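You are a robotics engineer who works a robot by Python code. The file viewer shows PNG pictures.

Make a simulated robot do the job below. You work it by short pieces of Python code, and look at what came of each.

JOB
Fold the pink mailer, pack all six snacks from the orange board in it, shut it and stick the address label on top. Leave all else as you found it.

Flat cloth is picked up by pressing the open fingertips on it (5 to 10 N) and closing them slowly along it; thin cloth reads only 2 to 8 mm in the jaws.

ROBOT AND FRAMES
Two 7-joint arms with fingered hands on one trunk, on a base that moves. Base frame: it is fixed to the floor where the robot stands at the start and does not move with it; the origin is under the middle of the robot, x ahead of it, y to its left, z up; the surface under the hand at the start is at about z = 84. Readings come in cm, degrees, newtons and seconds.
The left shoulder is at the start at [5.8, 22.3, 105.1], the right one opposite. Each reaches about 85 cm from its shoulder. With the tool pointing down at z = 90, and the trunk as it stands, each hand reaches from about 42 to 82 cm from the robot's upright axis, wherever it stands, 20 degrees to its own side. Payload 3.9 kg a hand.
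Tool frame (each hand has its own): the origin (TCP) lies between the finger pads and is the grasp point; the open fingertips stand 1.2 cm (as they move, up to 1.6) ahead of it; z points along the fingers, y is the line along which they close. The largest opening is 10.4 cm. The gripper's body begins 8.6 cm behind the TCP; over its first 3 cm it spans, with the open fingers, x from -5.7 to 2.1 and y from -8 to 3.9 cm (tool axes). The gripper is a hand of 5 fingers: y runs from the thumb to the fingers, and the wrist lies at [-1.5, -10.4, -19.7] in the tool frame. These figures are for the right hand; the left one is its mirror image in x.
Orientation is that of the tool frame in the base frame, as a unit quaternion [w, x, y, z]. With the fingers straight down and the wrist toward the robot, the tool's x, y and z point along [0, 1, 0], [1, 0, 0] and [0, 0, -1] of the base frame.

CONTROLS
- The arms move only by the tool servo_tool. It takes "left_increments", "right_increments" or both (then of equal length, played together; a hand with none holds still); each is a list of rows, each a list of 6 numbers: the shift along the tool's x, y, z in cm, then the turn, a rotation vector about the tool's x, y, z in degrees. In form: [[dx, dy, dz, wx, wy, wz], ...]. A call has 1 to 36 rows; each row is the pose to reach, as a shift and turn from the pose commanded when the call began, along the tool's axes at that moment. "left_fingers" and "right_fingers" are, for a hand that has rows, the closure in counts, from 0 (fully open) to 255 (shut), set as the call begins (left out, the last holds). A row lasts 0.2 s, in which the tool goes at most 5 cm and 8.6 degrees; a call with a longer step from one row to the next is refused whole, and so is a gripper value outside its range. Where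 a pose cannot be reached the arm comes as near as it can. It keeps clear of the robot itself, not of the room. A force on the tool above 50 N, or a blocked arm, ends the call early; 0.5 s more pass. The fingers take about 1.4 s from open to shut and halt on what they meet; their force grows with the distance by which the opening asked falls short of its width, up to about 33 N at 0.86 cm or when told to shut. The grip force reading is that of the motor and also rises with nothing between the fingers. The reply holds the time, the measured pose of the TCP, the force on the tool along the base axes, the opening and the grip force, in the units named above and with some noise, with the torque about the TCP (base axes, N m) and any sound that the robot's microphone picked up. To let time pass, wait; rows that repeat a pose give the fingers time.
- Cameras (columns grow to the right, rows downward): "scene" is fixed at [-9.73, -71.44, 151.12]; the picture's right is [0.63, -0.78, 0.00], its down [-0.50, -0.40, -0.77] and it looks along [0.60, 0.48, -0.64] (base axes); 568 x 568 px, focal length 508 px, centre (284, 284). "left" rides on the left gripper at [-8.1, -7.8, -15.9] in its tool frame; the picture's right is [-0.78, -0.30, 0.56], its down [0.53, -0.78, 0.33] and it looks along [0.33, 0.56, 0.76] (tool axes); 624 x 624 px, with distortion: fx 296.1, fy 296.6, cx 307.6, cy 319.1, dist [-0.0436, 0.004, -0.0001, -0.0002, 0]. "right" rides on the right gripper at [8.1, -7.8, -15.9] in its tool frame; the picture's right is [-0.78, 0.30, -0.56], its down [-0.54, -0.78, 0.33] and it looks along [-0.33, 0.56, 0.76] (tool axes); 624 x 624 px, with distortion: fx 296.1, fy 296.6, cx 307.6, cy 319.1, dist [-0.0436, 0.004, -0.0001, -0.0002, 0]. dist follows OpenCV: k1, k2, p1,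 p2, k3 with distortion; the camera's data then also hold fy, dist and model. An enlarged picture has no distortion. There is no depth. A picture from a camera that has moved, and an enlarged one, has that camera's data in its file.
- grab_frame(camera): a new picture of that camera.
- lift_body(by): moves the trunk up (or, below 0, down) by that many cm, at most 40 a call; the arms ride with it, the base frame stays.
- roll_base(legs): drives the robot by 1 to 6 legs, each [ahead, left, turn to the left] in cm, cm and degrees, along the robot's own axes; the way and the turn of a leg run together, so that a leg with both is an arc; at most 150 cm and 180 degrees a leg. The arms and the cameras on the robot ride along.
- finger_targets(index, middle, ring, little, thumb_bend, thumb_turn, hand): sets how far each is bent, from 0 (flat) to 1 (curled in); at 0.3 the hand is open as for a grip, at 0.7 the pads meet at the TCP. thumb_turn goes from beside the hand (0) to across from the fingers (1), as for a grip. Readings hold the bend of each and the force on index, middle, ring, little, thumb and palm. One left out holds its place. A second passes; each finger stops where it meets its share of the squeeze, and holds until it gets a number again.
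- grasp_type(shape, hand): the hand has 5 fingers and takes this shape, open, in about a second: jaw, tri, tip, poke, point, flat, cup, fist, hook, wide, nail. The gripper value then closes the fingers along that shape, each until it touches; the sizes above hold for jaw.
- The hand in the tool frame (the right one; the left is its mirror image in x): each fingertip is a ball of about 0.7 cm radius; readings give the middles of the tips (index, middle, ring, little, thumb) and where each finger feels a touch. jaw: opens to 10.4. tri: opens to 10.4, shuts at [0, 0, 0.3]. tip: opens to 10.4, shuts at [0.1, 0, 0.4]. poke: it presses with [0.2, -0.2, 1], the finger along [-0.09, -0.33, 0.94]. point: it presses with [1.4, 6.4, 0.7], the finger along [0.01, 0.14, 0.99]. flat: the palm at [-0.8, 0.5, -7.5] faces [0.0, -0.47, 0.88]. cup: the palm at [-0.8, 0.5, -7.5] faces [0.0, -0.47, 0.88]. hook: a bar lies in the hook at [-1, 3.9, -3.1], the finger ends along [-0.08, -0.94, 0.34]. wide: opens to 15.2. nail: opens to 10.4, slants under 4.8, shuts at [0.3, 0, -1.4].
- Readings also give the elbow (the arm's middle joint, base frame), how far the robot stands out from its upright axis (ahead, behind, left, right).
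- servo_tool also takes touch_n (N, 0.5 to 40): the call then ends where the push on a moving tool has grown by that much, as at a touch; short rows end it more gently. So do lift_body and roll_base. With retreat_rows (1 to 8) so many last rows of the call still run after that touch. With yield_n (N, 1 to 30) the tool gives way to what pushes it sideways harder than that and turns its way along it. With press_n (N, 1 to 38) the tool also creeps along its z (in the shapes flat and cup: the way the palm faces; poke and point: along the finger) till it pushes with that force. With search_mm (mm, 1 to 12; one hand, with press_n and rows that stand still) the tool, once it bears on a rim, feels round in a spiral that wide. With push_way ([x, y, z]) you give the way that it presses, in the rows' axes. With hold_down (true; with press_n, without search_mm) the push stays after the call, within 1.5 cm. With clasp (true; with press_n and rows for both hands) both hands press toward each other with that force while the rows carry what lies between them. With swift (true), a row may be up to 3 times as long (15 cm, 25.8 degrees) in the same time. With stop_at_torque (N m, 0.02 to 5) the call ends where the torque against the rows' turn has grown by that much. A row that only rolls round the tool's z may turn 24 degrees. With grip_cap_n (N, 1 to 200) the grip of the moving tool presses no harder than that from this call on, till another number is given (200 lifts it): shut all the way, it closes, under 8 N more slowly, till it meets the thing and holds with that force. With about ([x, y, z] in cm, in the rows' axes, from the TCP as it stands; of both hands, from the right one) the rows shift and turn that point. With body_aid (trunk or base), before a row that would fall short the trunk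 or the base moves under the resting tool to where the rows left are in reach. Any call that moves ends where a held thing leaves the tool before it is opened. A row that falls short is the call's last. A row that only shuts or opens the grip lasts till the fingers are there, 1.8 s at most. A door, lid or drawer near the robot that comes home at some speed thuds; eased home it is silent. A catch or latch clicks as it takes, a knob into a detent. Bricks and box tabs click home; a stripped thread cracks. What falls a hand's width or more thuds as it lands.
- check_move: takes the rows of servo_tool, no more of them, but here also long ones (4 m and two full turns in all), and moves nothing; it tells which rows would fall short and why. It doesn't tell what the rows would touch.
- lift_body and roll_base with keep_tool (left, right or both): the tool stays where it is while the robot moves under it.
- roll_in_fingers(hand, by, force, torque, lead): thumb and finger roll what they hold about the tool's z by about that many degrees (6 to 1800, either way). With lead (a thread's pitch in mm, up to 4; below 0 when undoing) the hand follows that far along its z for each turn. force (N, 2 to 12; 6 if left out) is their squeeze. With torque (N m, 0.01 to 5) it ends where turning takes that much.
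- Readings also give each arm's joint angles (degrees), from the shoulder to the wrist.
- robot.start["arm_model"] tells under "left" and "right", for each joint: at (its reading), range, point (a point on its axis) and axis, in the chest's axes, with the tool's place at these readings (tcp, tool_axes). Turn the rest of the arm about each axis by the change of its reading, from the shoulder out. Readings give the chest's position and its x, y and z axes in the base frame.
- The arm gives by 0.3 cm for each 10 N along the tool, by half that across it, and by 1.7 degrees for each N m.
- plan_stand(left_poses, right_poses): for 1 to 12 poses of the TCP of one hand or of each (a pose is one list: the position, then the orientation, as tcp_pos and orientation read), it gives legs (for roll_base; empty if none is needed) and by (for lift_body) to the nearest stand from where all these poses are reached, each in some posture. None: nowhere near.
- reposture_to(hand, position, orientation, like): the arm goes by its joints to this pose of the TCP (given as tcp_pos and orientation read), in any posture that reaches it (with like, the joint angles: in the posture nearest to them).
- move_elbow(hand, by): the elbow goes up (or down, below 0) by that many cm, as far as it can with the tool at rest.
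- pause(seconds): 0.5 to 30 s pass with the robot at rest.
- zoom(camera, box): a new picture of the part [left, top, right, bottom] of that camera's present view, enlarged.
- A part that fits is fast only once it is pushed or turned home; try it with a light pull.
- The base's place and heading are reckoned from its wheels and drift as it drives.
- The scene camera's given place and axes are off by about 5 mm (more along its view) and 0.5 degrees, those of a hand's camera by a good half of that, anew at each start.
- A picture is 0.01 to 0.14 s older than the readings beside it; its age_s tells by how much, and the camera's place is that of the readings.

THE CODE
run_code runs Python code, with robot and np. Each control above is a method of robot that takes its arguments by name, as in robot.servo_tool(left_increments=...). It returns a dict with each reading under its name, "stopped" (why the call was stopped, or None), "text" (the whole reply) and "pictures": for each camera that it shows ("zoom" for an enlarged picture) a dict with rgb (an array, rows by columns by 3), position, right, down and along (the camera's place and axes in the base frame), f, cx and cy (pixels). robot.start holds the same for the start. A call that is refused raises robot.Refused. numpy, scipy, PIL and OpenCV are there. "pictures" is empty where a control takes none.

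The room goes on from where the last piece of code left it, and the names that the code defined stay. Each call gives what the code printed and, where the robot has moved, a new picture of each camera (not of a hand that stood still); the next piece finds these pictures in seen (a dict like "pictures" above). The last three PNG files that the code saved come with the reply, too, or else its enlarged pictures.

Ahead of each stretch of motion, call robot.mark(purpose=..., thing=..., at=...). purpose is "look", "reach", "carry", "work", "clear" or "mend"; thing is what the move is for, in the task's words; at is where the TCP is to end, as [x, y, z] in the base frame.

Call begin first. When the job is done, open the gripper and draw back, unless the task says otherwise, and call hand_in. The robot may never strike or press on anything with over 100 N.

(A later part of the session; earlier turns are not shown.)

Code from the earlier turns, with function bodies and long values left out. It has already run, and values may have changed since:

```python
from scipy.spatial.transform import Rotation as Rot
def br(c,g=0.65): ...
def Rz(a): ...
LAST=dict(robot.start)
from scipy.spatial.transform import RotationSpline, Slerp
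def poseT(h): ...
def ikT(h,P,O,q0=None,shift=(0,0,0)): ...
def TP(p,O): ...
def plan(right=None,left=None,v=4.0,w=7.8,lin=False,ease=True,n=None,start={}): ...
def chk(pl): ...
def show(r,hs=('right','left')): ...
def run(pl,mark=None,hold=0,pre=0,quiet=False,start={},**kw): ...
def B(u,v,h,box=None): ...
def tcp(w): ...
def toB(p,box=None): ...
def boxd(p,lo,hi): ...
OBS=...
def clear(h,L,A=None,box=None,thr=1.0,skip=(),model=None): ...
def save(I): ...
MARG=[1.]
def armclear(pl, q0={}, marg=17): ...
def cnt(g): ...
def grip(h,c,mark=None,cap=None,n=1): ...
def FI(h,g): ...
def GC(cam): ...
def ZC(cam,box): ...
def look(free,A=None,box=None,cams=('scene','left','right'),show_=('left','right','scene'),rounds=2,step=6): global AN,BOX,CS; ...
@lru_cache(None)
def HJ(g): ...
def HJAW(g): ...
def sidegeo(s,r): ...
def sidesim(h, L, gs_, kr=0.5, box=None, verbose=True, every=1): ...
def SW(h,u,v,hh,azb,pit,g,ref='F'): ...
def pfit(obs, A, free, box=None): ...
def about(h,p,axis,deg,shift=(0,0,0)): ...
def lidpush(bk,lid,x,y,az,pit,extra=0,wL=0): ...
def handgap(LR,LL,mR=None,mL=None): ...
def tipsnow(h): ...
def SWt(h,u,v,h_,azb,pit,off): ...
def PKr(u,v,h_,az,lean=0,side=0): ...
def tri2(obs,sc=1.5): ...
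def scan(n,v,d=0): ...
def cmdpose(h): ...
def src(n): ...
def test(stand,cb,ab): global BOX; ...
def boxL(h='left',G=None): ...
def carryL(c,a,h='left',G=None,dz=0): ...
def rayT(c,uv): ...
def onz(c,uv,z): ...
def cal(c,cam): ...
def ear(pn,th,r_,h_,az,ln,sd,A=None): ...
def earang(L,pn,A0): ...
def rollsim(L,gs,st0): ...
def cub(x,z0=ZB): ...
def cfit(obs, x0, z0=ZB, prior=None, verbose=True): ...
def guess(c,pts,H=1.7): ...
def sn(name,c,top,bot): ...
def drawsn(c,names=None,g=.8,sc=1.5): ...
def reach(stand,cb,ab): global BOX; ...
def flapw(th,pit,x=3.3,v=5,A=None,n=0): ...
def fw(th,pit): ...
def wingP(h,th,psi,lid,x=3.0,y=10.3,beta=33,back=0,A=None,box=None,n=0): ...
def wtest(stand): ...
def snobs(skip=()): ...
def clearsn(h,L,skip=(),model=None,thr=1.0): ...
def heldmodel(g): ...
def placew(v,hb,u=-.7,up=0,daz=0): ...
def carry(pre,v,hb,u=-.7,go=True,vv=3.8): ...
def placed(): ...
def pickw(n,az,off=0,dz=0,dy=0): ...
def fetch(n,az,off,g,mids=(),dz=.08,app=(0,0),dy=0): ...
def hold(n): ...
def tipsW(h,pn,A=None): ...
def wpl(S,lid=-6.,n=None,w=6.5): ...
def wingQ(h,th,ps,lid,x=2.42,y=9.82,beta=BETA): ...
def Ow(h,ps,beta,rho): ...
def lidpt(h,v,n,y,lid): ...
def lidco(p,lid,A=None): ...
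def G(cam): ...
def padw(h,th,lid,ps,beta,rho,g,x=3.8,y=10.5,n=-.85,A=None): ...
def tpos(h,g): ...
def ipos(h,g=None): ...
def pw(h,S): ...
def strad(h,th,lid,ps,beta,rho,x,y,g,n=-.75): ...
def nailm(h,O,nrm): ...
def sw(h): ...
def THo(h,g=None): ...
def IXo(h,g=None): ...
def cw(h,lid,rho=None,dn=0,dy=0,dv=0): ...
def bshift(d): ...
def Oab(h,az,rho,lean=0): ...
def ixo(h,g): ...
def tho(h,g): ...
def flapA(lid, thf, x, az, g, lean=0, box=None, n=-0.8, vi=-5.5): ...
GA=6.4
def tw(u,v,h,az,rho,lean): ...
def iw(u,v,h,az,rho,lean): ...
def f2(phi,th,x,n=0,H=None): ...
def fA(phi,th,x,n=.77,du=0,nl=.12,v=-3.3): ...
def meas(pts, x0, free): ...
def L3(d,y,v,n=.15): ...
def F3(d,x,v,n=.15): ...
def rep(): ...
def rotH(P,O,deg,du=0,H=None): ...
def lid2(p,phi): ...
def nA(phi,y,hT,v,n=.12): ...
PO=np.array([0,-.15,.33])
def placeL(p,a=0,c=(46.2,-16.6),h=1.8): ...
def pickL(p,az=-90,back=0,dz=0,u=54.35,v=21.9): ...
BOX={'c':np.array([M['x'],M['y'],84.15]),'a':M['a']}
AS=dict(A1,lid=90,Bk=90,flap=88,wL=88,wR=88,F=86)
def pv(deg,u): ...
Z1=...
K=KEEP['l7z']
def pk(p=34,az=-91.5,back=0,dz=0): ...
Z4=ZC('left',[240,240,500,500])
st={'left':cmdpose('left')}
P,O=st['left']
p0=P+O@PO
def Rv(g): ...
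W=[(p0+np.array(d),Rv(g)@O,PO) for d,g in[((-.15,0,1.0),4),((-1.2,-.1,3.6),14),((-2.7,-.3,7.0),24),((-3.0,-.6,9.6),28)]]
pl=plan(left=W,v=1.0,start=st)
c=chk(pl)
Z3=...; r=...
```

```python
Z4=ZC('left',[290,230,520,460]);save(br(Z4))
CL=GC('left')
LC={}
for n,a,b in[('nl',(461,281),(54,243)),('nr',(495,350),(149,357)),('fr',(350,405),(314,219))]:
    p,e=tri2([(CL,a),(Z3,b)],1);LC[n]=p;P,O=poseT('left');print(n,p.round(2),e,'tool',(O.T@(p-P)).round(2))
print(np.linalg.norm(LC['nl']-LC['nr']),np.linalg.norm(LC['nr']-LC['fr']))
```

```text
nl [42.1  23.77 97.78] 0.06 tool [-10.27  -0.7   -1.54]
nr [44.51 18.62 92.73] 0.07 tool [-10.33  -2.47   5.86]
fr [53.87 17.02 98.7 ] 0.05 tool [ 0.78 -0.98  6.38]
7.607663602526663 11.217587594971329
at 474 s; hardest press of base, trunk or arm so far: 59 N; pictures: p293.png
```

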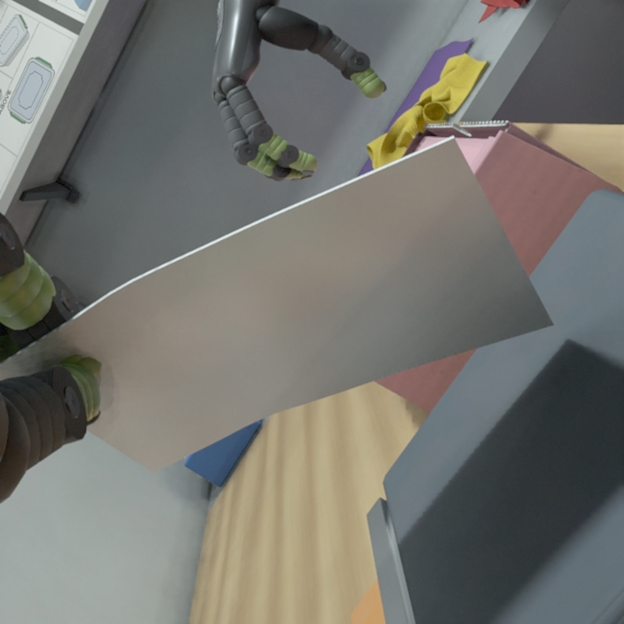

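```python
AS=dict(AS,lid=91.5)
look(['x','y','a'],A=AS,cams=('scene','right'),show_=('right',),step=3)
P,O=poseT('left');LT={k:O.T@(p-P) for k,p in LC.items()}
def lframe(LT):
    e1=LT['fr']-LT['nr'];e1/=np.linalg.norm(e1);e2=LT['nl']-LT['nr'];e2-=e1*(e2@e1);e2/=np.linalg.norm(e2);return np.stack([e1,e2,np.cross(e1,e2)],1)
E=lframe(LT);PC=np.array([0,.1,.3]);print('pinch in label',(E.T@(PC-LT['nr'])).round(2))
def lidh(u): return 6.55-(7.13-u)*np.sin(np.radians(1.5))
def labw(tau,gam=2.5,up=0,dv=0):
    R=Rz(BOX['a'])@Rv(gam)@Rot.from_rotvec([np.radians(tau),0,0]).as_matrix();Oh=R@E.T
    return (B(-5.45,-3.8+dv,lidh(-5.45)+.03+up),Oh,LT['nr'])
def fore(pl,q0=None):
    best=(99,);q=q0
    MARG[0]=10
    for k,(P,O) in enumerate(pl):
        q,e,el,wr=ikT('left',P,O,q)
        for t in np.linspace(0,1,11):
            d=boxd(el+t*(wr-el),*OBS['disp'])-(5.0 if .25<t<.95 else 6)
            if d<best[0]:best=(round(float(d),1),k,round(t,1))
    MARG[0]=1;print('forearm-dispenser',best,q.round(0),'e%.1f'%e,el.round(0),wr.round(0))
for tau in(45,52):
    w=labw(tau);Pw,Ow_=tcp(w);print(tau,'pitch',np.degrees(np.arcsin(-Ow_[2,2])).round(1),'az',np.degrees(np.arctan2(Ow_[1,2],Ow_[0,2])).round(1),'pinch',toB(Pw+Ow_@PC).round(2))
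    W=[TP(P+np.array([0,-1.5,2.2]),O),TP([51,8,104],Slerp([0,1],Rot.from_matrix([O,Ow_]))(.5).as_matrix()),TP(*tcp(labw(tau,up=4.5,dv=3))),TP(*tcp(labw(tau,up=1.5)))]
    pl=plan(left=W,v=4);c=chk(pl);fore(pl['left']);fore(pl['left']+[tcp(w),(Pw+np.array([0,1.7,-2.4]),Ow_)])
    handgap([poseT('right')],pl['left'],HJAW(GA),HJAW(.3))
    print('nr z',[round(float((P_+O_@LT['nr'])[2]),1) for P_,O_ in pl['left']])
```

```text
{} [ 45.97 -16.5   84.15] 0.4
pinch in label [10.3   6.15 -0.25]
45 pitch 31.5 az -84.9 pinch [ 4.66  0.73 10.87]
12 rows: every row is in reach
forearm-dispenser (1.6, 11, np.float64(0.7)) [ 38.   8. -40.  60. 130. -42. -98.] e0.0 [ 27.  26. 101.] [50.  7. 98.]
forearm-dispenser (-1.6, 13, np.float64(0.8)) [  36.    8.  -37.   54.  132.  -47. -105.] e0.0 [ 26.  26. 100.] [50.  9. 94.]
hand-hand gap (6.5, 'idip', 'itip', 11)
nr z [94.7, 95.2, 95.9, 96.5, 96.8, 97.0, 97.0, 96.7, 96.0, 94.8, 92.9, 91.9]
52 pitch 38.5 az -84.2 pinch [ 4.64  0.19 11.39]
12 rows: every row is in reach
forearm-dispenser (4.3, 11, np.float64(0.7)) [ 41.  12. -47.  66. 122. -35. -86.] e0.0 [ 28.  27. 103.] [ 49.   6. 101.]
forearm-dispenser (1.1, 13, np.float64(0.7)) [ 38.  11. -43.  61. 125. -40. -93.] e0.0 [ 27.  27. 101.] [49.  8. 97.]
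hand-hand gap (6.0, 'idip', 'itip', 11)
nr z [94.7, 95.2, 95.7, 96.3, 96.6, 96.7, 96.8, 96.5, 95.9, 94.8, 92.9, 91.9]
at 474 s; hardest press of base, trunk or arm so far: 59 N; pictures: scene, p294.png
```

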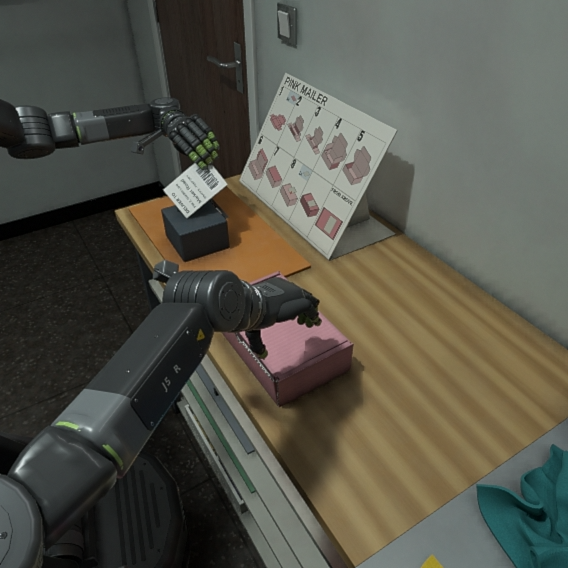

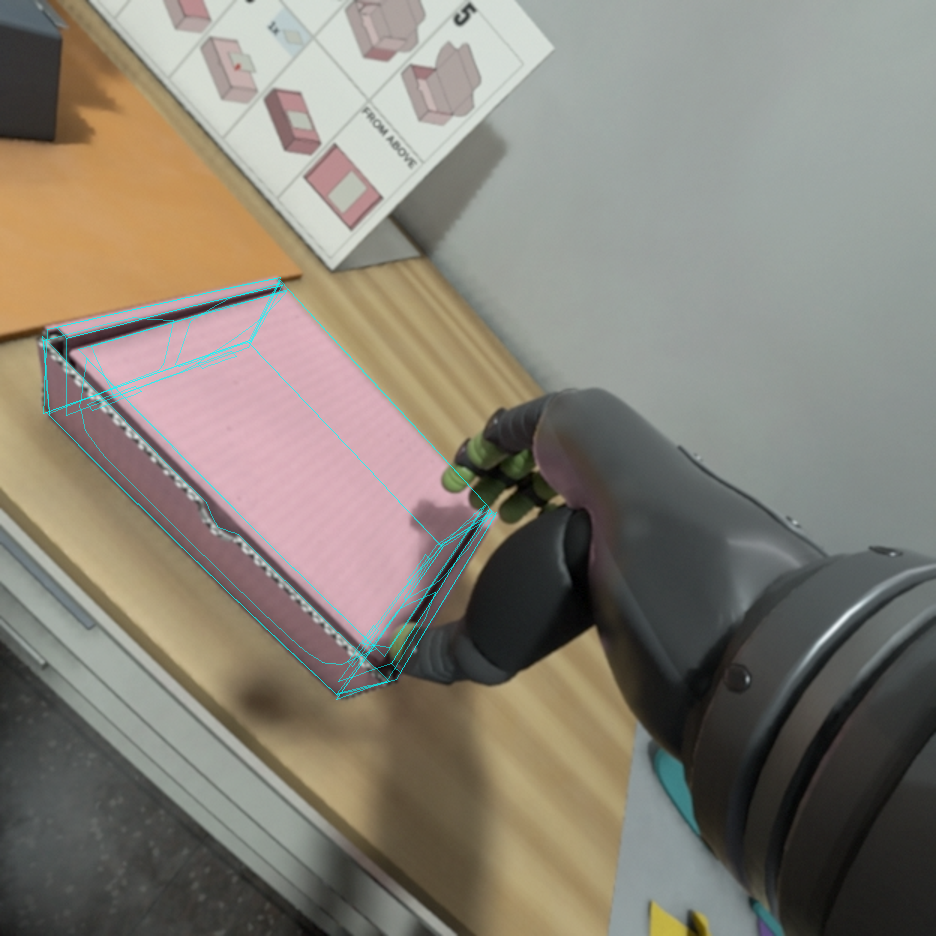

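```python
TAU=56
st={'left':cmdpose('left')};P,O=st['left']
w=labw(TAU);Pw,Ow_=tcp(w)
W=[TP(P+np.array([0,-1.8,1.9]),O),TP([51,8,103.5],Slerp([0,1],Rot.from_matrix([O,Ow_]))(.55).as_matrix()),TP(*tcp(labw(TAU,up=4.5,dv=3))),TP(*tcp(labw(TAU,up=1.5)))]
pl=plan(left=W,v=4,start=st);c=chk(pl);fore(pl['left']);g=handgap([poseT('right')],pl['left'],HJAW(GA),HJAW(.3))
if 'every row' in c['text'] and g>3:
    r=run(pl,('carry','address label'),start=st)
    Z2=ZC('right',[40,90,330,380]);Z3=ZC('scene',[150,160,370,380]);Z4=ZC('left',[260,200,560,500]);save(br(Z2));save(br(Z3));save(br(Z4))
```

```text
12 rows: every row is in reach
forearm-dispenser (5.9, 11, np.float64(0.6)) [ 44.  13. -51.  68. 117. -32. -77.] e0.0 [ 29.  28. 104.] [ 49.   5. 103.]
hand-hand gap (5.7, 'idip', 'itip', 11)
t 478.0 stopped: None []
left tcpT [ 50.77 -16.42  97.39] indexT [ 50.4  -17.1   97.48] F_T [-0.53 -0.29 -0.2 ] ff [10.0, 4.4, 0.1, 0.1, 13.6, 0.0] gap 0.0 
   q [43.4, 13.1, -49.6, 68.4, 115.9, -32.9, -76.8] elbowT [ 29.08  27.82 103.33]
  | left_touch: [[-0.51, 0.13, 0.37], [1.02, 0.11, 0.31], -, -, [-0.05, 0.1, 0.2]]
  | left joints allow a turn about the tool's z of: [110.0, -20.0]
  | hardest press of base, trunk or arm so far: 59 N
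  | stops so far: 2
at 478 s; hardest press of base, trunk or arm so far: 59 N; pictures: scene, left, p295.png, p296.png, p297.png
```

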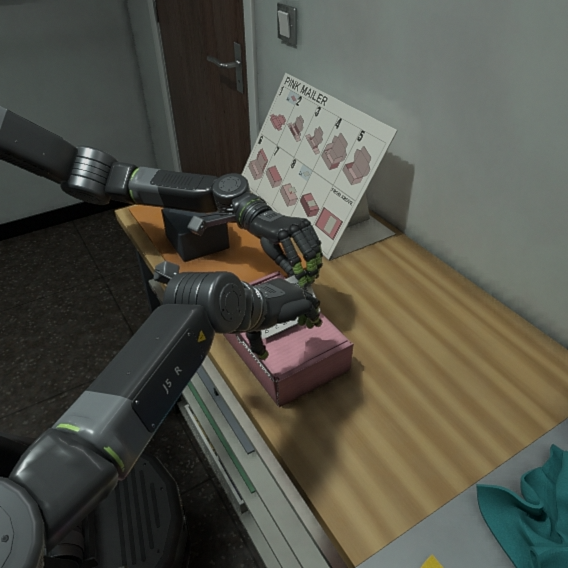

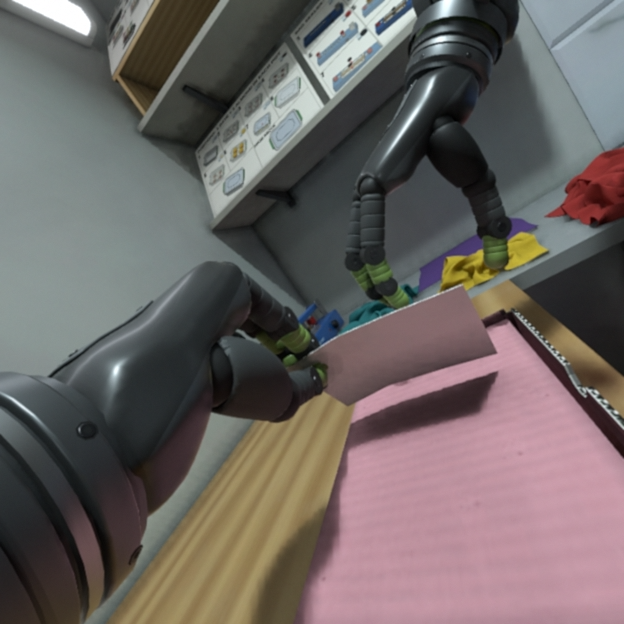

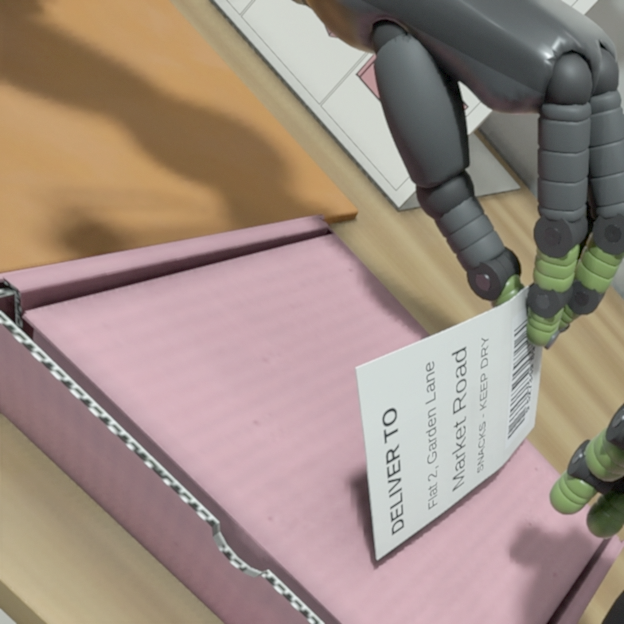

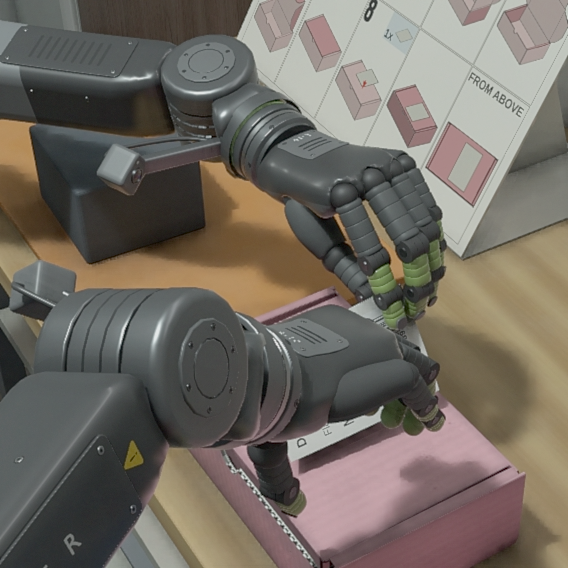

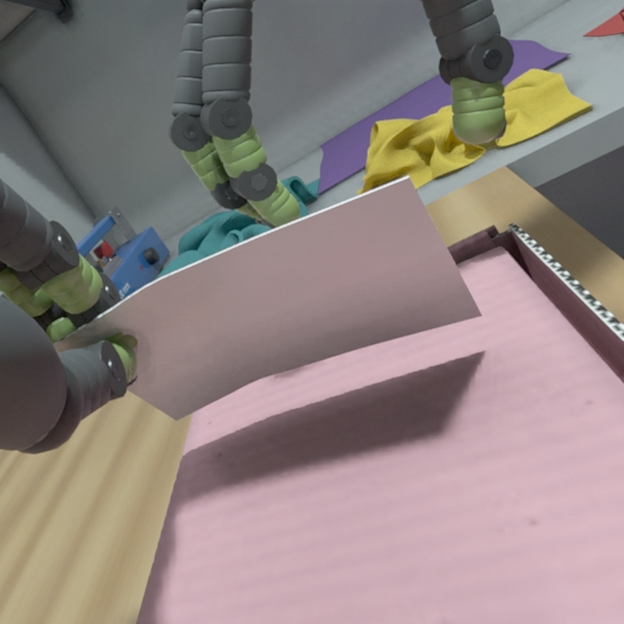

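```python
P,O=poseT('left');LC={}
for n,a,b in[('nl',(409,177),(355,367)),('nr',(481,316),(376,560)),('fr',(178,420),(530,434))]:
    p,e=tri2([(Z4,a),(Z2,b)],1);LC[n]=p;print(n,toB(p).round(2),e,'tool',(O.T@(p-P)).round(2),LT[n].round(2))
print(np.linalg.norm(LC['nl']-LC['nr']),np.linalg.norm(LC['nr']-LC['fr']))
print('lid fl',toB(onz(Z2,(22,313),84.15+6.2)).round(2),'hinge l',toB(onz(Z2,(331,231),84.15+6.55)).round(2),'lid fr',toB(onz(Z4,(500,248),84.15+6.2)).round(2))
print('notch',toB(onz(Z2,(217,524),84.15+6.5)).round(2),toB(onz(Z2,(268,573),84.15+6.5)).round(2))
```

```text
nl [-5.49  1.09 13.86] 0.06 tool [-10.09  -1.25  -2.  ] [-10.27  -0.7   -1.54]
nr [-5.16 -3.05  7.65] 0.03 tool [-10.17  -3.04   5.26] [-10.33  -2.47   5.86]
fr [ 5.87 -3.47  8.05] 0.17 tool [ 0.72 -1.36  6.17] [ 0.78 -0.98  6.38]
7.469553982705356 11.0496484315687
lid fl [-6.9  10.16  6.2 ] hinge l [ 6.85 10.33  6.55] lid fr [-7.   -9.97  6.2 ]
notch [-7.58  1.22  6.5 ] [-7.58 -1.01  6.5 ]
at 478 s; hardest press of base, trunk or arm so far: 59 N; pictures: none, as the robot has not moved
```

```python
st={'left':cmdpose('left')};P,O=st['left'];Pm,Om=poseT('left')
pc=toB(Pm+Om@PC);nr,fr=toB(LC['nr']),toB(LC['fr']);print('pinch',pc.round(2))
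mid=(LC['nr']+LC['fr'])/2;R=Rz(2.0);tgt=B(-.02,-3.65,6.40)
p1=tgt+R@(P+O@PC-mid);O1=R@O
e=toB(p1);rad=np.hypot(e[1]+3.65,e[2]-6.52);t0=np.degrees(np.arctan2(e[2]-6.52,e[1]+3.65));print(e.round(2),rad,t0)
def arc(t): return B(e[0],-3.65+rad*np.cos(np.radians(t)),6.52+rad*np.sin(np.radians(t)))
W=[(p1+np.array([0,0,.35]),O1,PC)]+[(arc(t),O1,PC) for t in(t0-6,40,30,22)]
pl=plan(left=W,v=.9,start=st);c=chk(pl);fore(pl['left']);clear('left',pl['left'],AS,BOX,1.2,model=HJAW(.1));g=handgap([poseT('right')],pl['left'],HJAW(GA),HJAW(.3))
if 'every row' in c['text'] and g>2:
    r=run(pl,('carry','address label'),start=st)
    Z2=ZC('right',[40,90,330,380]);Z3=ZC('scene',[150,160,370,380]);Z4=ZC('left',[260,200,560,500]);save(br(Z2));save(br(Z3));save(br(Z4))
```

```text
pinch [ 4.84 -0.23 13.11]
[ 4.24 -0.37 11.7 ] 6.128214410670071 57.66249778236413
8 rows: every row is in reach
forearm-dispenser (2.1, 7, np.float64(0.7)) [ 38.  14. -46.  67. 118. -34. -84.] e0.0 [ 27.  29. 101.] [48.  7. 99.]
left clear<1.2: {'ttip/lid': (1.0, 7), 'td/lid': (1.0, 7), 'tip2/lid': (1.0, 7)}
hand-hand gap (5.2, 'idip', 'idip', 1)
t 479.9 stopped: None []
left tcpT [ 50.1  -14.17  92.99] indexT [ 49.75 -14.87  93.08] F_T [-0.57  0.44  0.1 ] ff [10.0, 4.3, 0.0, 0.1, 14.1, 0.0] gap 0.0 
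   q [37.3, 13.5, -45.7, 67.6, 116.7, -34.1, -83.6] elbowT [ 26.7   28.44 101.4 ]
  | left_touch: [[-0.47, 0.1, 0.39], [1.07, 0.12, 0.24], -, -, [-0.01, 0.12, 0.31]]
  | left joints allow a turn about the tool's z of: [120.0, -20.0]
  | hardest press of base, trunk or arm so far: 59 N
  | stops so far: 2
at 480 s; hardest press of base, trunk or arm so far: 59 N; pictures: scene, left, p298.png, p299.png, p300.png
```

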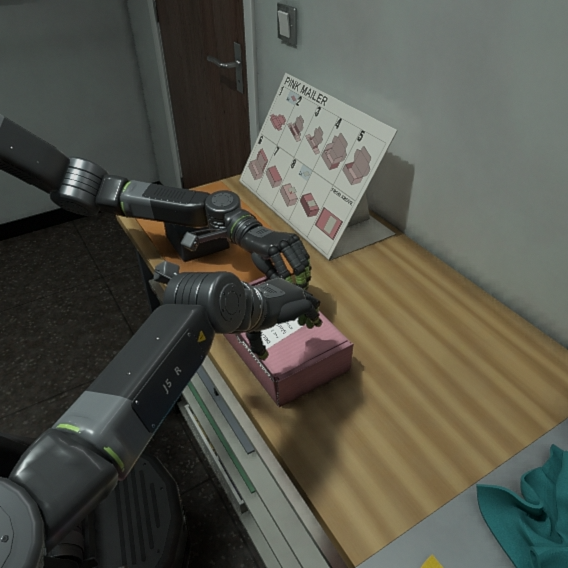

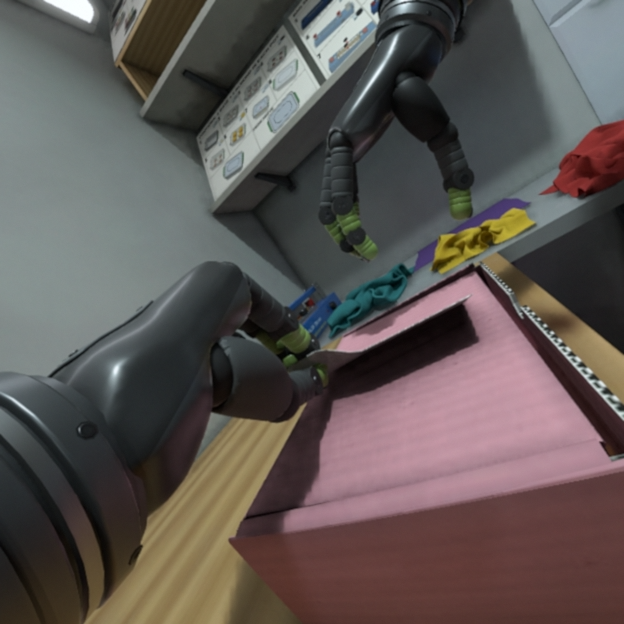

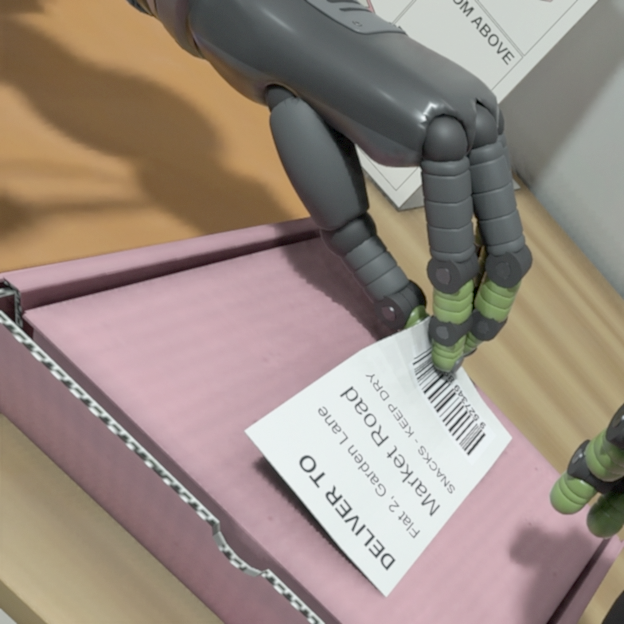

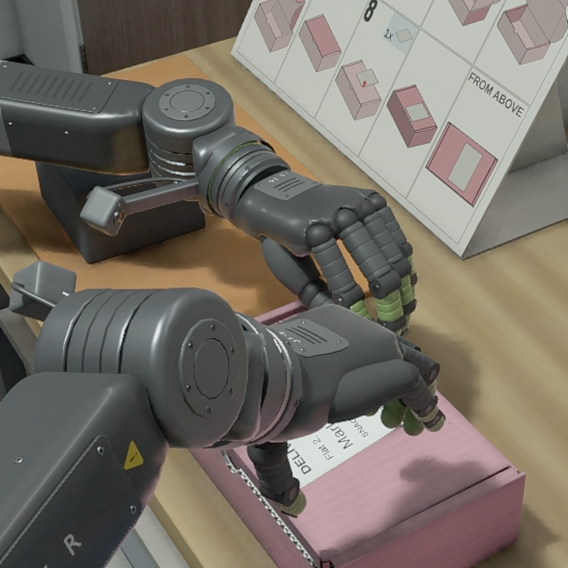

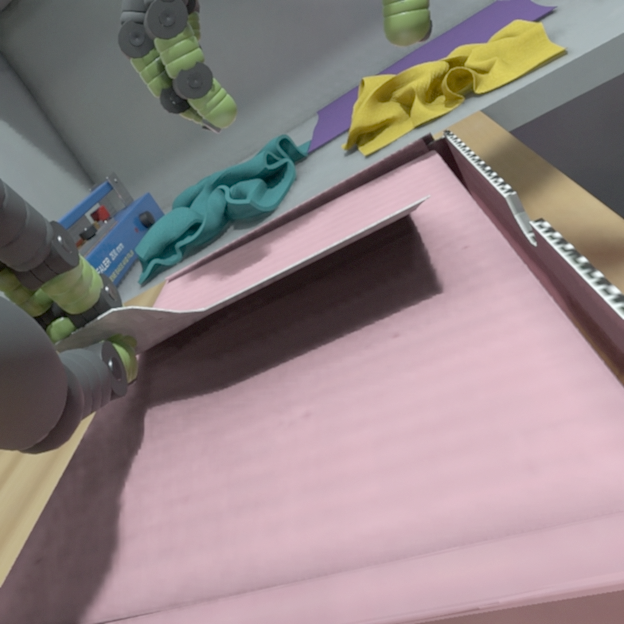

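```python
p,e=tri2([(Z4,(429,198)),(Z2,(245,431))],1);print('nl',toB(p).round(2),e)
p,e=tri2([(Z4,(413,212)),(Z2,(386,597))],1);print('nr',toB(p).round(2),e)
print('nr',toB(onz(Z2,(386,597),84.15+6.27)).round(2),'fr',toB(onz(Z2,(512,438),84.15+6.54)).round(2))
P,O=poseT('left');print('pinch',toB(P+O@PC).round(2))
P,O=poseT('right');print([toB(P+O@np.array(t)).round(1).tolist() for t in LAST['right_fingertips']])
```

```text
nl [-6.    2.69  8.76] 0.08
nr [-5.17 -4.26  6.21] 0.15
nr [-5.03 -4.28  6.27] fr [ 6.21 -2.99  6.54]
pinch [4.19 2.02 8.71]
[[-1.1, -6.1, 12.9], [-0.7, -7.7, 12.9], [-0.1, -9.3, 13.4], [0.2, -10.8, 14.6], [-8.4, -9.1, 11.5]]
at 480 s; hardest press of base, trunk or arm so far: 59 N; pictures: none, as the robot has not moved
```

```python
st={h:cmdpose(h) for h in('left','right')};P,O=st['left']
cc=B(0,.1,6.4);R=Rz(-6.3);WL=[(cc+R@(P+O@PC-cc)+np.array([-.05,0,0]),R@O,PC)]
MO=np.array([-1.12,3.95,.38])
def pr(u,v,h,az=2,rho=-3,lean=5): return (B(u,v,h),Oab('right',az,rho,lean),MO)
WR=[pr(-3.0,-5.5,12.3,10,5,4),pr(-4.0,-1.7,10.3)]
pl=plan(left=WL,right=WR,v=1.8,w=5,start=st);c=chk(pl);fore(pl['left']);armclear({'right':pl['right']});g=handgap(pl['right'],pl['left'],HJAW(GA),HJAW(.3))
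P2,O2=pl['right'][-1];print([toB(P2+O2@np.array(t)).round(2).tolist() for t in LAST['right_fingertips']])
if 'every row' in c['text'] and g>2:
    r=run(pl,('carry','address label','left'),start=st)
    Z2=ZC('right',[130,180,430,480]);Z3=ZC('scene',[220,250,350,380]);Z4=ZC('left',[260,200,560,500]);save(br(Z2));save(br(Z3));save(br(Z4))
```

```text
7 rows: every row is in reach
forearm-dispenser (2.2, 0, np.float64(0.7)) [ 41.  10. -45.  59. 120. -44. -89.] e0.0 [ 28.  27. 102.] [51.  7. 99.]
right arm gap (15.0, 'cabinet', 2, np.float64(0.0)) elbow z [113, 113, 112, 112, 111, 110, 110] q [ 47.  46. -59. 119.  42. -74.  49.] err 0.0
hand-hand gap (5.2, 'mpip', 'ipip', 6)
[[-4.01, -0.02, 10.42], [-4.08, -1.7, 10.26], [-3.86, -3.38, 10.53], [-3.63, -5.0, 11.58], [-11.99, -0.9, 10.96]]
t 482.5 stopped: None []
right tcpT [ 38.08 -17.55  95.23] indexT [ 42.01 -16.78  94.66] F_T [ 0.04 -0.73 -0.3 ] ff [0.0, 0.1, 0.0, 0.1, 0.1, 0.0] gap 6.27 
   q [46.4, 46.2, -58.3, 118.8, 41.6, -74.2, 48.8] elbowT [  7.63 -42.08 110.5 ]
left tcpT [ 50.39 -14.72  93.08] indexT [ 49.97 -15.38  93.17] F_T [-0.57 -0.2   0.2 ] ff [9.9, 4.4, 0.0, 0.0, 14.3, 0.0] gap 0.0 
   q [40.5, 10.7, -44.4, 60.0, 119.1, -43.3, -88.0] elbowT [ 27.54  26.96 102.31]
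  | left_touch: [[-0.46, 0.07, 0.41], [1.05, 0.09, 0.26], -, -, [-0.02, 0.04, 0.29]]
  | left joints allow a turn about the tool's z of: [50.0, -30.0]
  | right joints allow a turn about the tool's z of: [120.0, -210.0]
  | hardest press of base, trunk or arm so far: 59 N
  | stops so far: 2
at 482 s; hardest press of base, trunk or arm so far: 59 N; pictures: scene, right, left, p301.png, p302.png, p303.png
```

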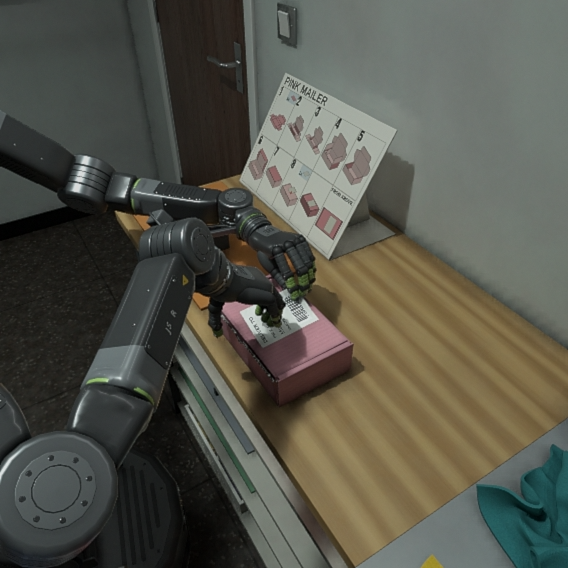

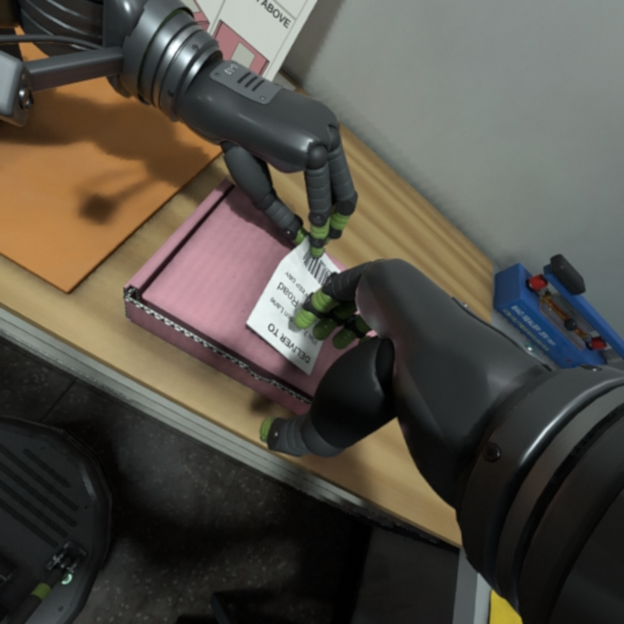

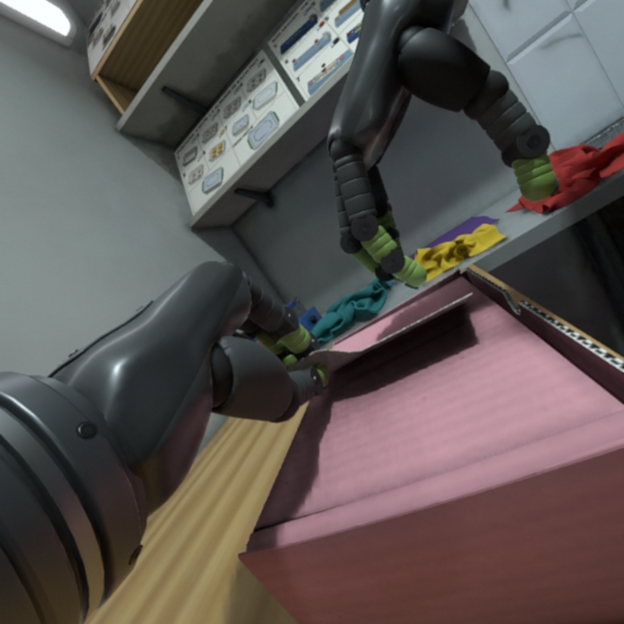

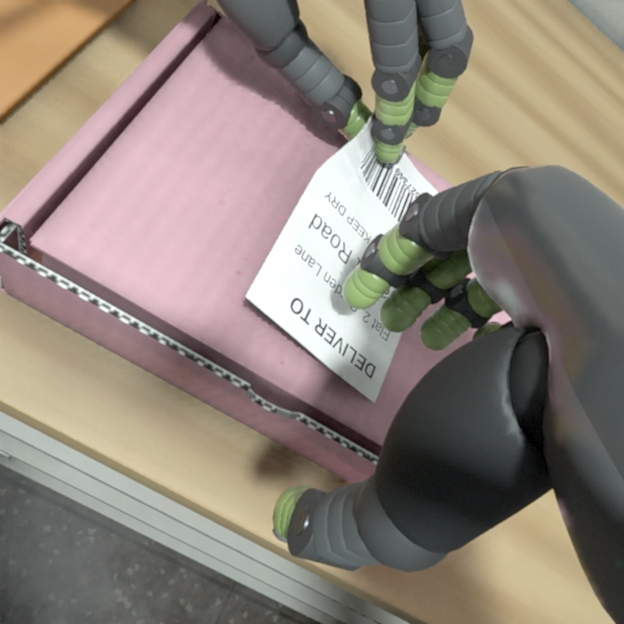

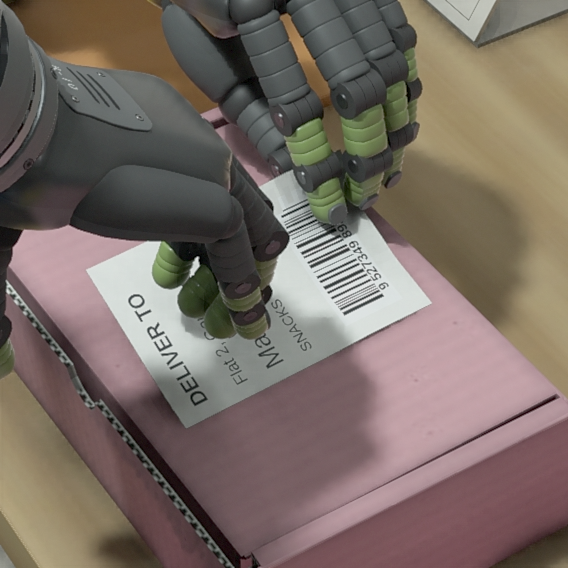

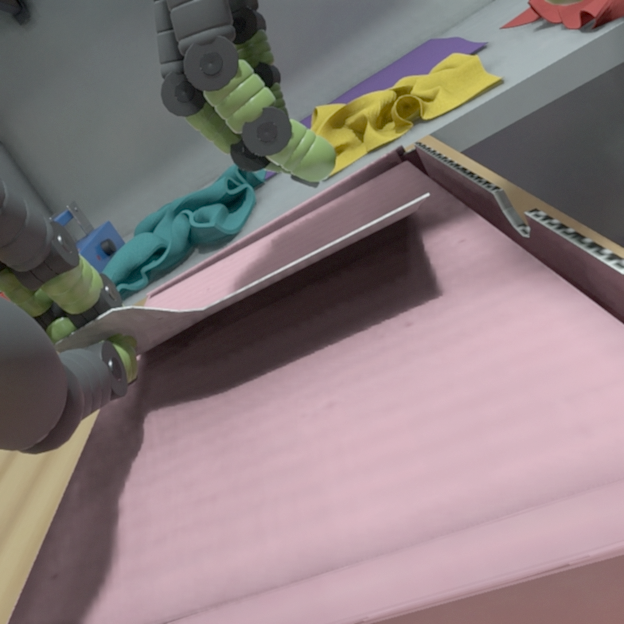

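```python
p,e=tri2([(Z4,(430,195)),(Z2,(246,298))],1);print('nl',toB(p).round(2),e)
print('nr',toB(onz(Z2,(375,402),84.15+6.27)).round(2))
print('scene nr',toB(onz(Z3,(186,428),84.15+6.27)).round(2),'fr',toB(onz(Z3,(431,303),84.15+6.54)).round(2),'lid hinge r',toB(onz(Z3,(555,396),84.15+6.55)).round(2),'lid front r',toB(onz(Z3,(243,553),84.15+6.2)).round(2))
print('lid fl',toB(onz(Z2,(29,241),84.15+6.2)).round(2),'hinge l',toB(onz(Z2,(220,16),84.15+6.55)).round(2))
```

```text
nl [-5.9   3.12  8.86] 0.11
nr [-5.51 -3.94  6.27]
scene nr [-5.44 -4.18  6.27] fr [ 5.87 -3.84  6.54] lid hinge r [  6.91 -10.46   6.55] lid front r [ -6.69 -10.34   6.2 ]
lid fl [-6.95 10.11  6.2 ] hinge l [ 6.7  10.19  6.55]
at 482 s; hardest press of base, trunk or arm so far: 59 N; pictures: none, as the robot has not moved
```

```python
st={'right':cmdpose('right')}
pl=plan(right=[pr(-4.3,-1.5,8.2),pr(-4.35,-1.45,6.85)],v=1.0,start=st);c=chk(pl)
r=run(pl,('work','address label'),start=st,hold=2);show(r,('left',))
Z2=ZC('right',[130,180,430,480]);Z3=ZC('scene',[220,250,350,380]);Z4=ZC('left',[260,200,560,500]);save(br(Z2));save(br(Z3));save(br(Z4))
```

```text
5 rows: every row is in reach
t 484.0 stopped: None []
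right tcpT [ 37.75 -17.03  91.89] indexT [ 41.69 -16.25  91.35] F_T [-0.55  0.97  3.9 ] ff [0.1, 3.6, 0.0, 0.0, 0.0, 0.0] gap 6.23 
   q [43.6, 46.0, -61.0, 117.0, 37.3, -69.8, 49.7] elbowT [  6.81 -41.97 109.23]
  | left_mean force: [-0.22, 0.51, 0.09]
  | left_touch: [[-0.54, 0.14, 0.46], [1.08, 0.05, 0.17], -, -, [0.0, 0.01, 0.28]]
  | right_mean force: [0.16, 0.3, 3.97]
  | right_touch: [-, [-1.52, 3.85, 1.06], -, -, -]
  | right joints allow a turn about the tool's z of: [120.0, -210.0]
  | hardest press of base, trunk or arm so far: 59 N
  | stops so far: 2
t 484.0 stopped: None []
left tcpT [ 50.36 -14.68  93.06] indexT [ 49.95 -15.34  93.15] F_T [-0.97 -0.86 -0.3 ] ff [9.6, 4.3, 0.0, 0.0, 14.3, 0.0] gap 0.0 
   q [40.6, 10.7, -44.3, 59.8, 119.1, -43.4, -88.1] elbowT [ 27.54  26.96 102.31]
  | left_mean force: [-0.22, 0.51, 0.09]
  | left_touch: [[-0.54, 0.14, 0.46], [1.08, 0.05, 0.17], -, -, [0.0, 0.01, 0.28]]
  | right_mean force: [0.16, 0.3, 3.97]
  | right_touch: [-, [-1.52, 3.85, 1.06], -, -, -]
  | right joints allow a turn about the tool's z of: [120.0, -210.0]
  | hardest press of base, trunk or arm so far: 59 N
  | stops so far: 2
at 484 s; hardest press of base, trunk or arm so far: 59 N; pictures: scene, right, p304.png, p305.png, p306.png
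```

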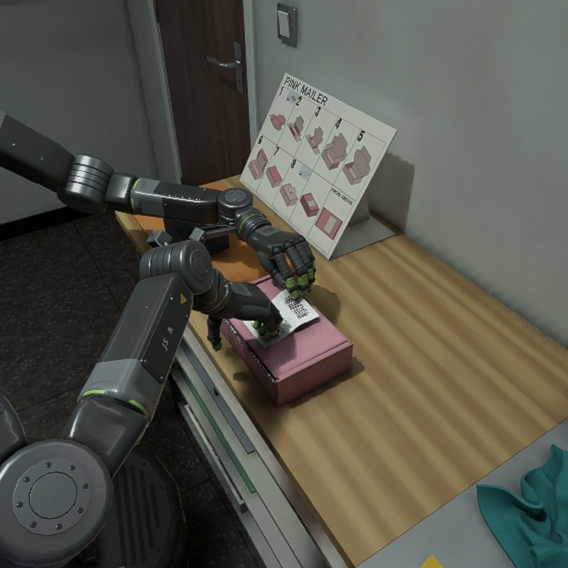

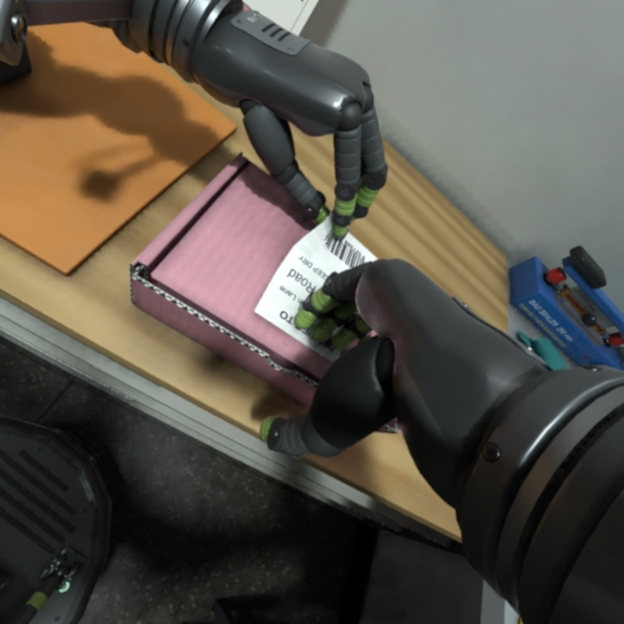

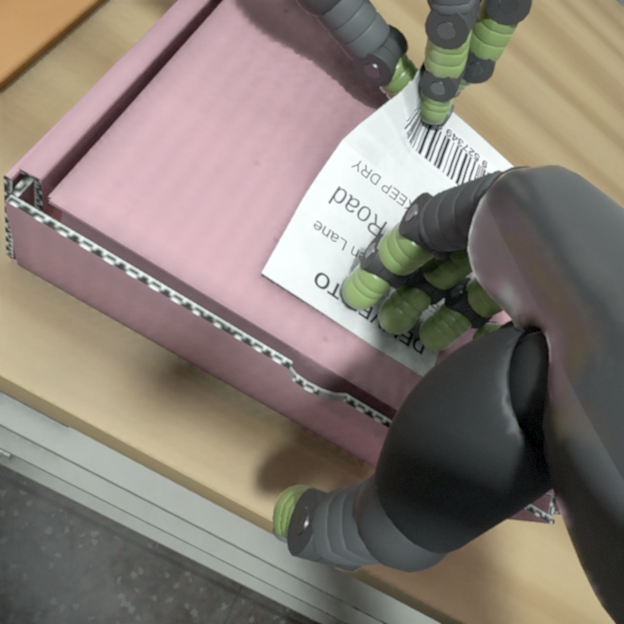

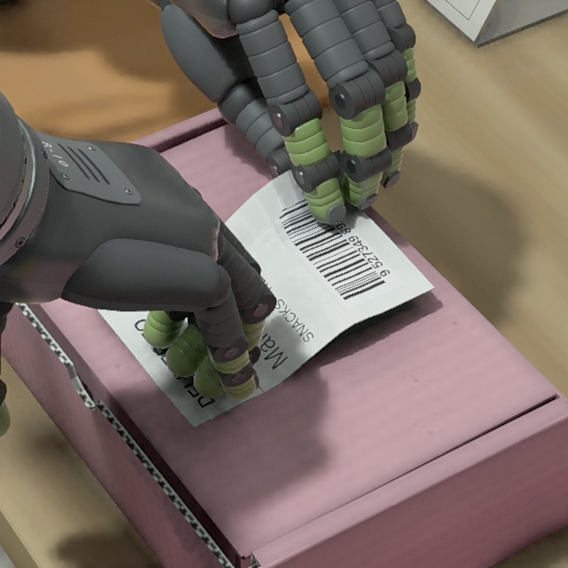

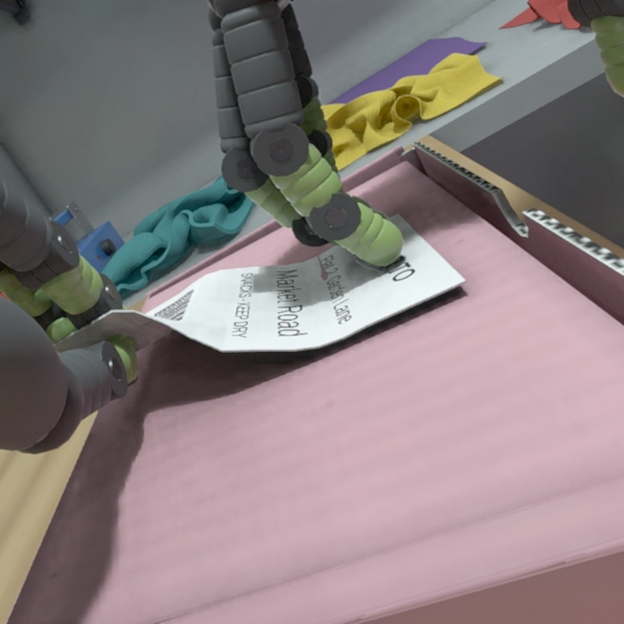

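```python
st={'left':cmdpose('left')};P,O=st['left']
W=[TP(P+np.array([0,.5,.3]),O),TP(P+np.array([0,2.2,.55]),O),TP(P+np.array([-.2,4.2,1.2]),O)]
pl=plan(left=W,v=1.0,start=st);c=chk(pl);fore(pl['left']);clear('left',pl['left'],AS,BOX,1.0,model=HJAW(1.8))
if 'every row' in c['text']:
    r=run(pl,('clear','address label'),start=st,left_fingers=cnt(1.8));show(r,('right',))
    Z2=ZC('right',[130,180,430,480]);Z3=ZC('scene',[220,250,350,380]);Z4=ZC('left',[260,200,560,500]);save(br(Z2));save(br(Z3));save(br(Z4))
```

```text
6 rows: every row is in reach
forearm-dispenser (2.0, 5, np.float64(1.0)) [ 38.  17. -44.  68. 120. -44. -85.] e0.0 [ 27.  31. 102.] [ 50.  11. 100.]
left clear<1: {'ttip/lid': (0.6, 0), 'td/lid': (0.8, 0), 'tip2/lid': (0.9, 0)}
t 485.7 stopped: None []
left tcpT [ 50.18 -10.55  94.2 ] indexT [ 49.67 -11.93  95.16] F_T [0.25 0.19 0.1 ] ff [0.0, 0.0, 0.0, 0.0, 0.8, 0.0] gap 2.15 
   q [38.7, 17.6, -44.3, 67.5, 120.5, -43.7, -85.2] elbowT [ 27.29  31.12 102.73]
  | left_touch: [-, -, -, -, [0.07, -1.51, -0.06]]
  | right_touch: [-, [-1.44, 3.96, 1.12], -, -, -]
  | left joints allow a turn about the tool's z of: [110.0, -30.0]
  | hardest press of base, trunk or arm so far: 59 N
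  | stops so far: 2
t 485.7 stopped: None []
right tcpT [ 37.8  -17.11  91.91] indexT [ 41.74 -16.33  91.38] F_T [ 1.19 -1.6   4.5 ] ff [0.0, 4.3, 0.0, 0.0, 0.1, 0.0] gap 6.29 
   q [43.5, 46.0, -61.0, 117.0, 37.1, -69.7, 49.7] elbowT [  6.81 -41.97 109.23]
  | left_touch: [-, -, -, -, [0.07, -1.51, -0.06]]
  | right_touch: [-, [-1.44, 3.96, 1.12], -, -, -]
  | left joints allow a turn about the tool's z of: [110.0, -30.0]
  | hardest press of base, trunk or arm so far: 59 N
  | stops so far: 2
at 486 s; hardest press of base, trunk or arm so far: 59 N; pictures: scene, left, p307.png, p308.png, p309.png
```

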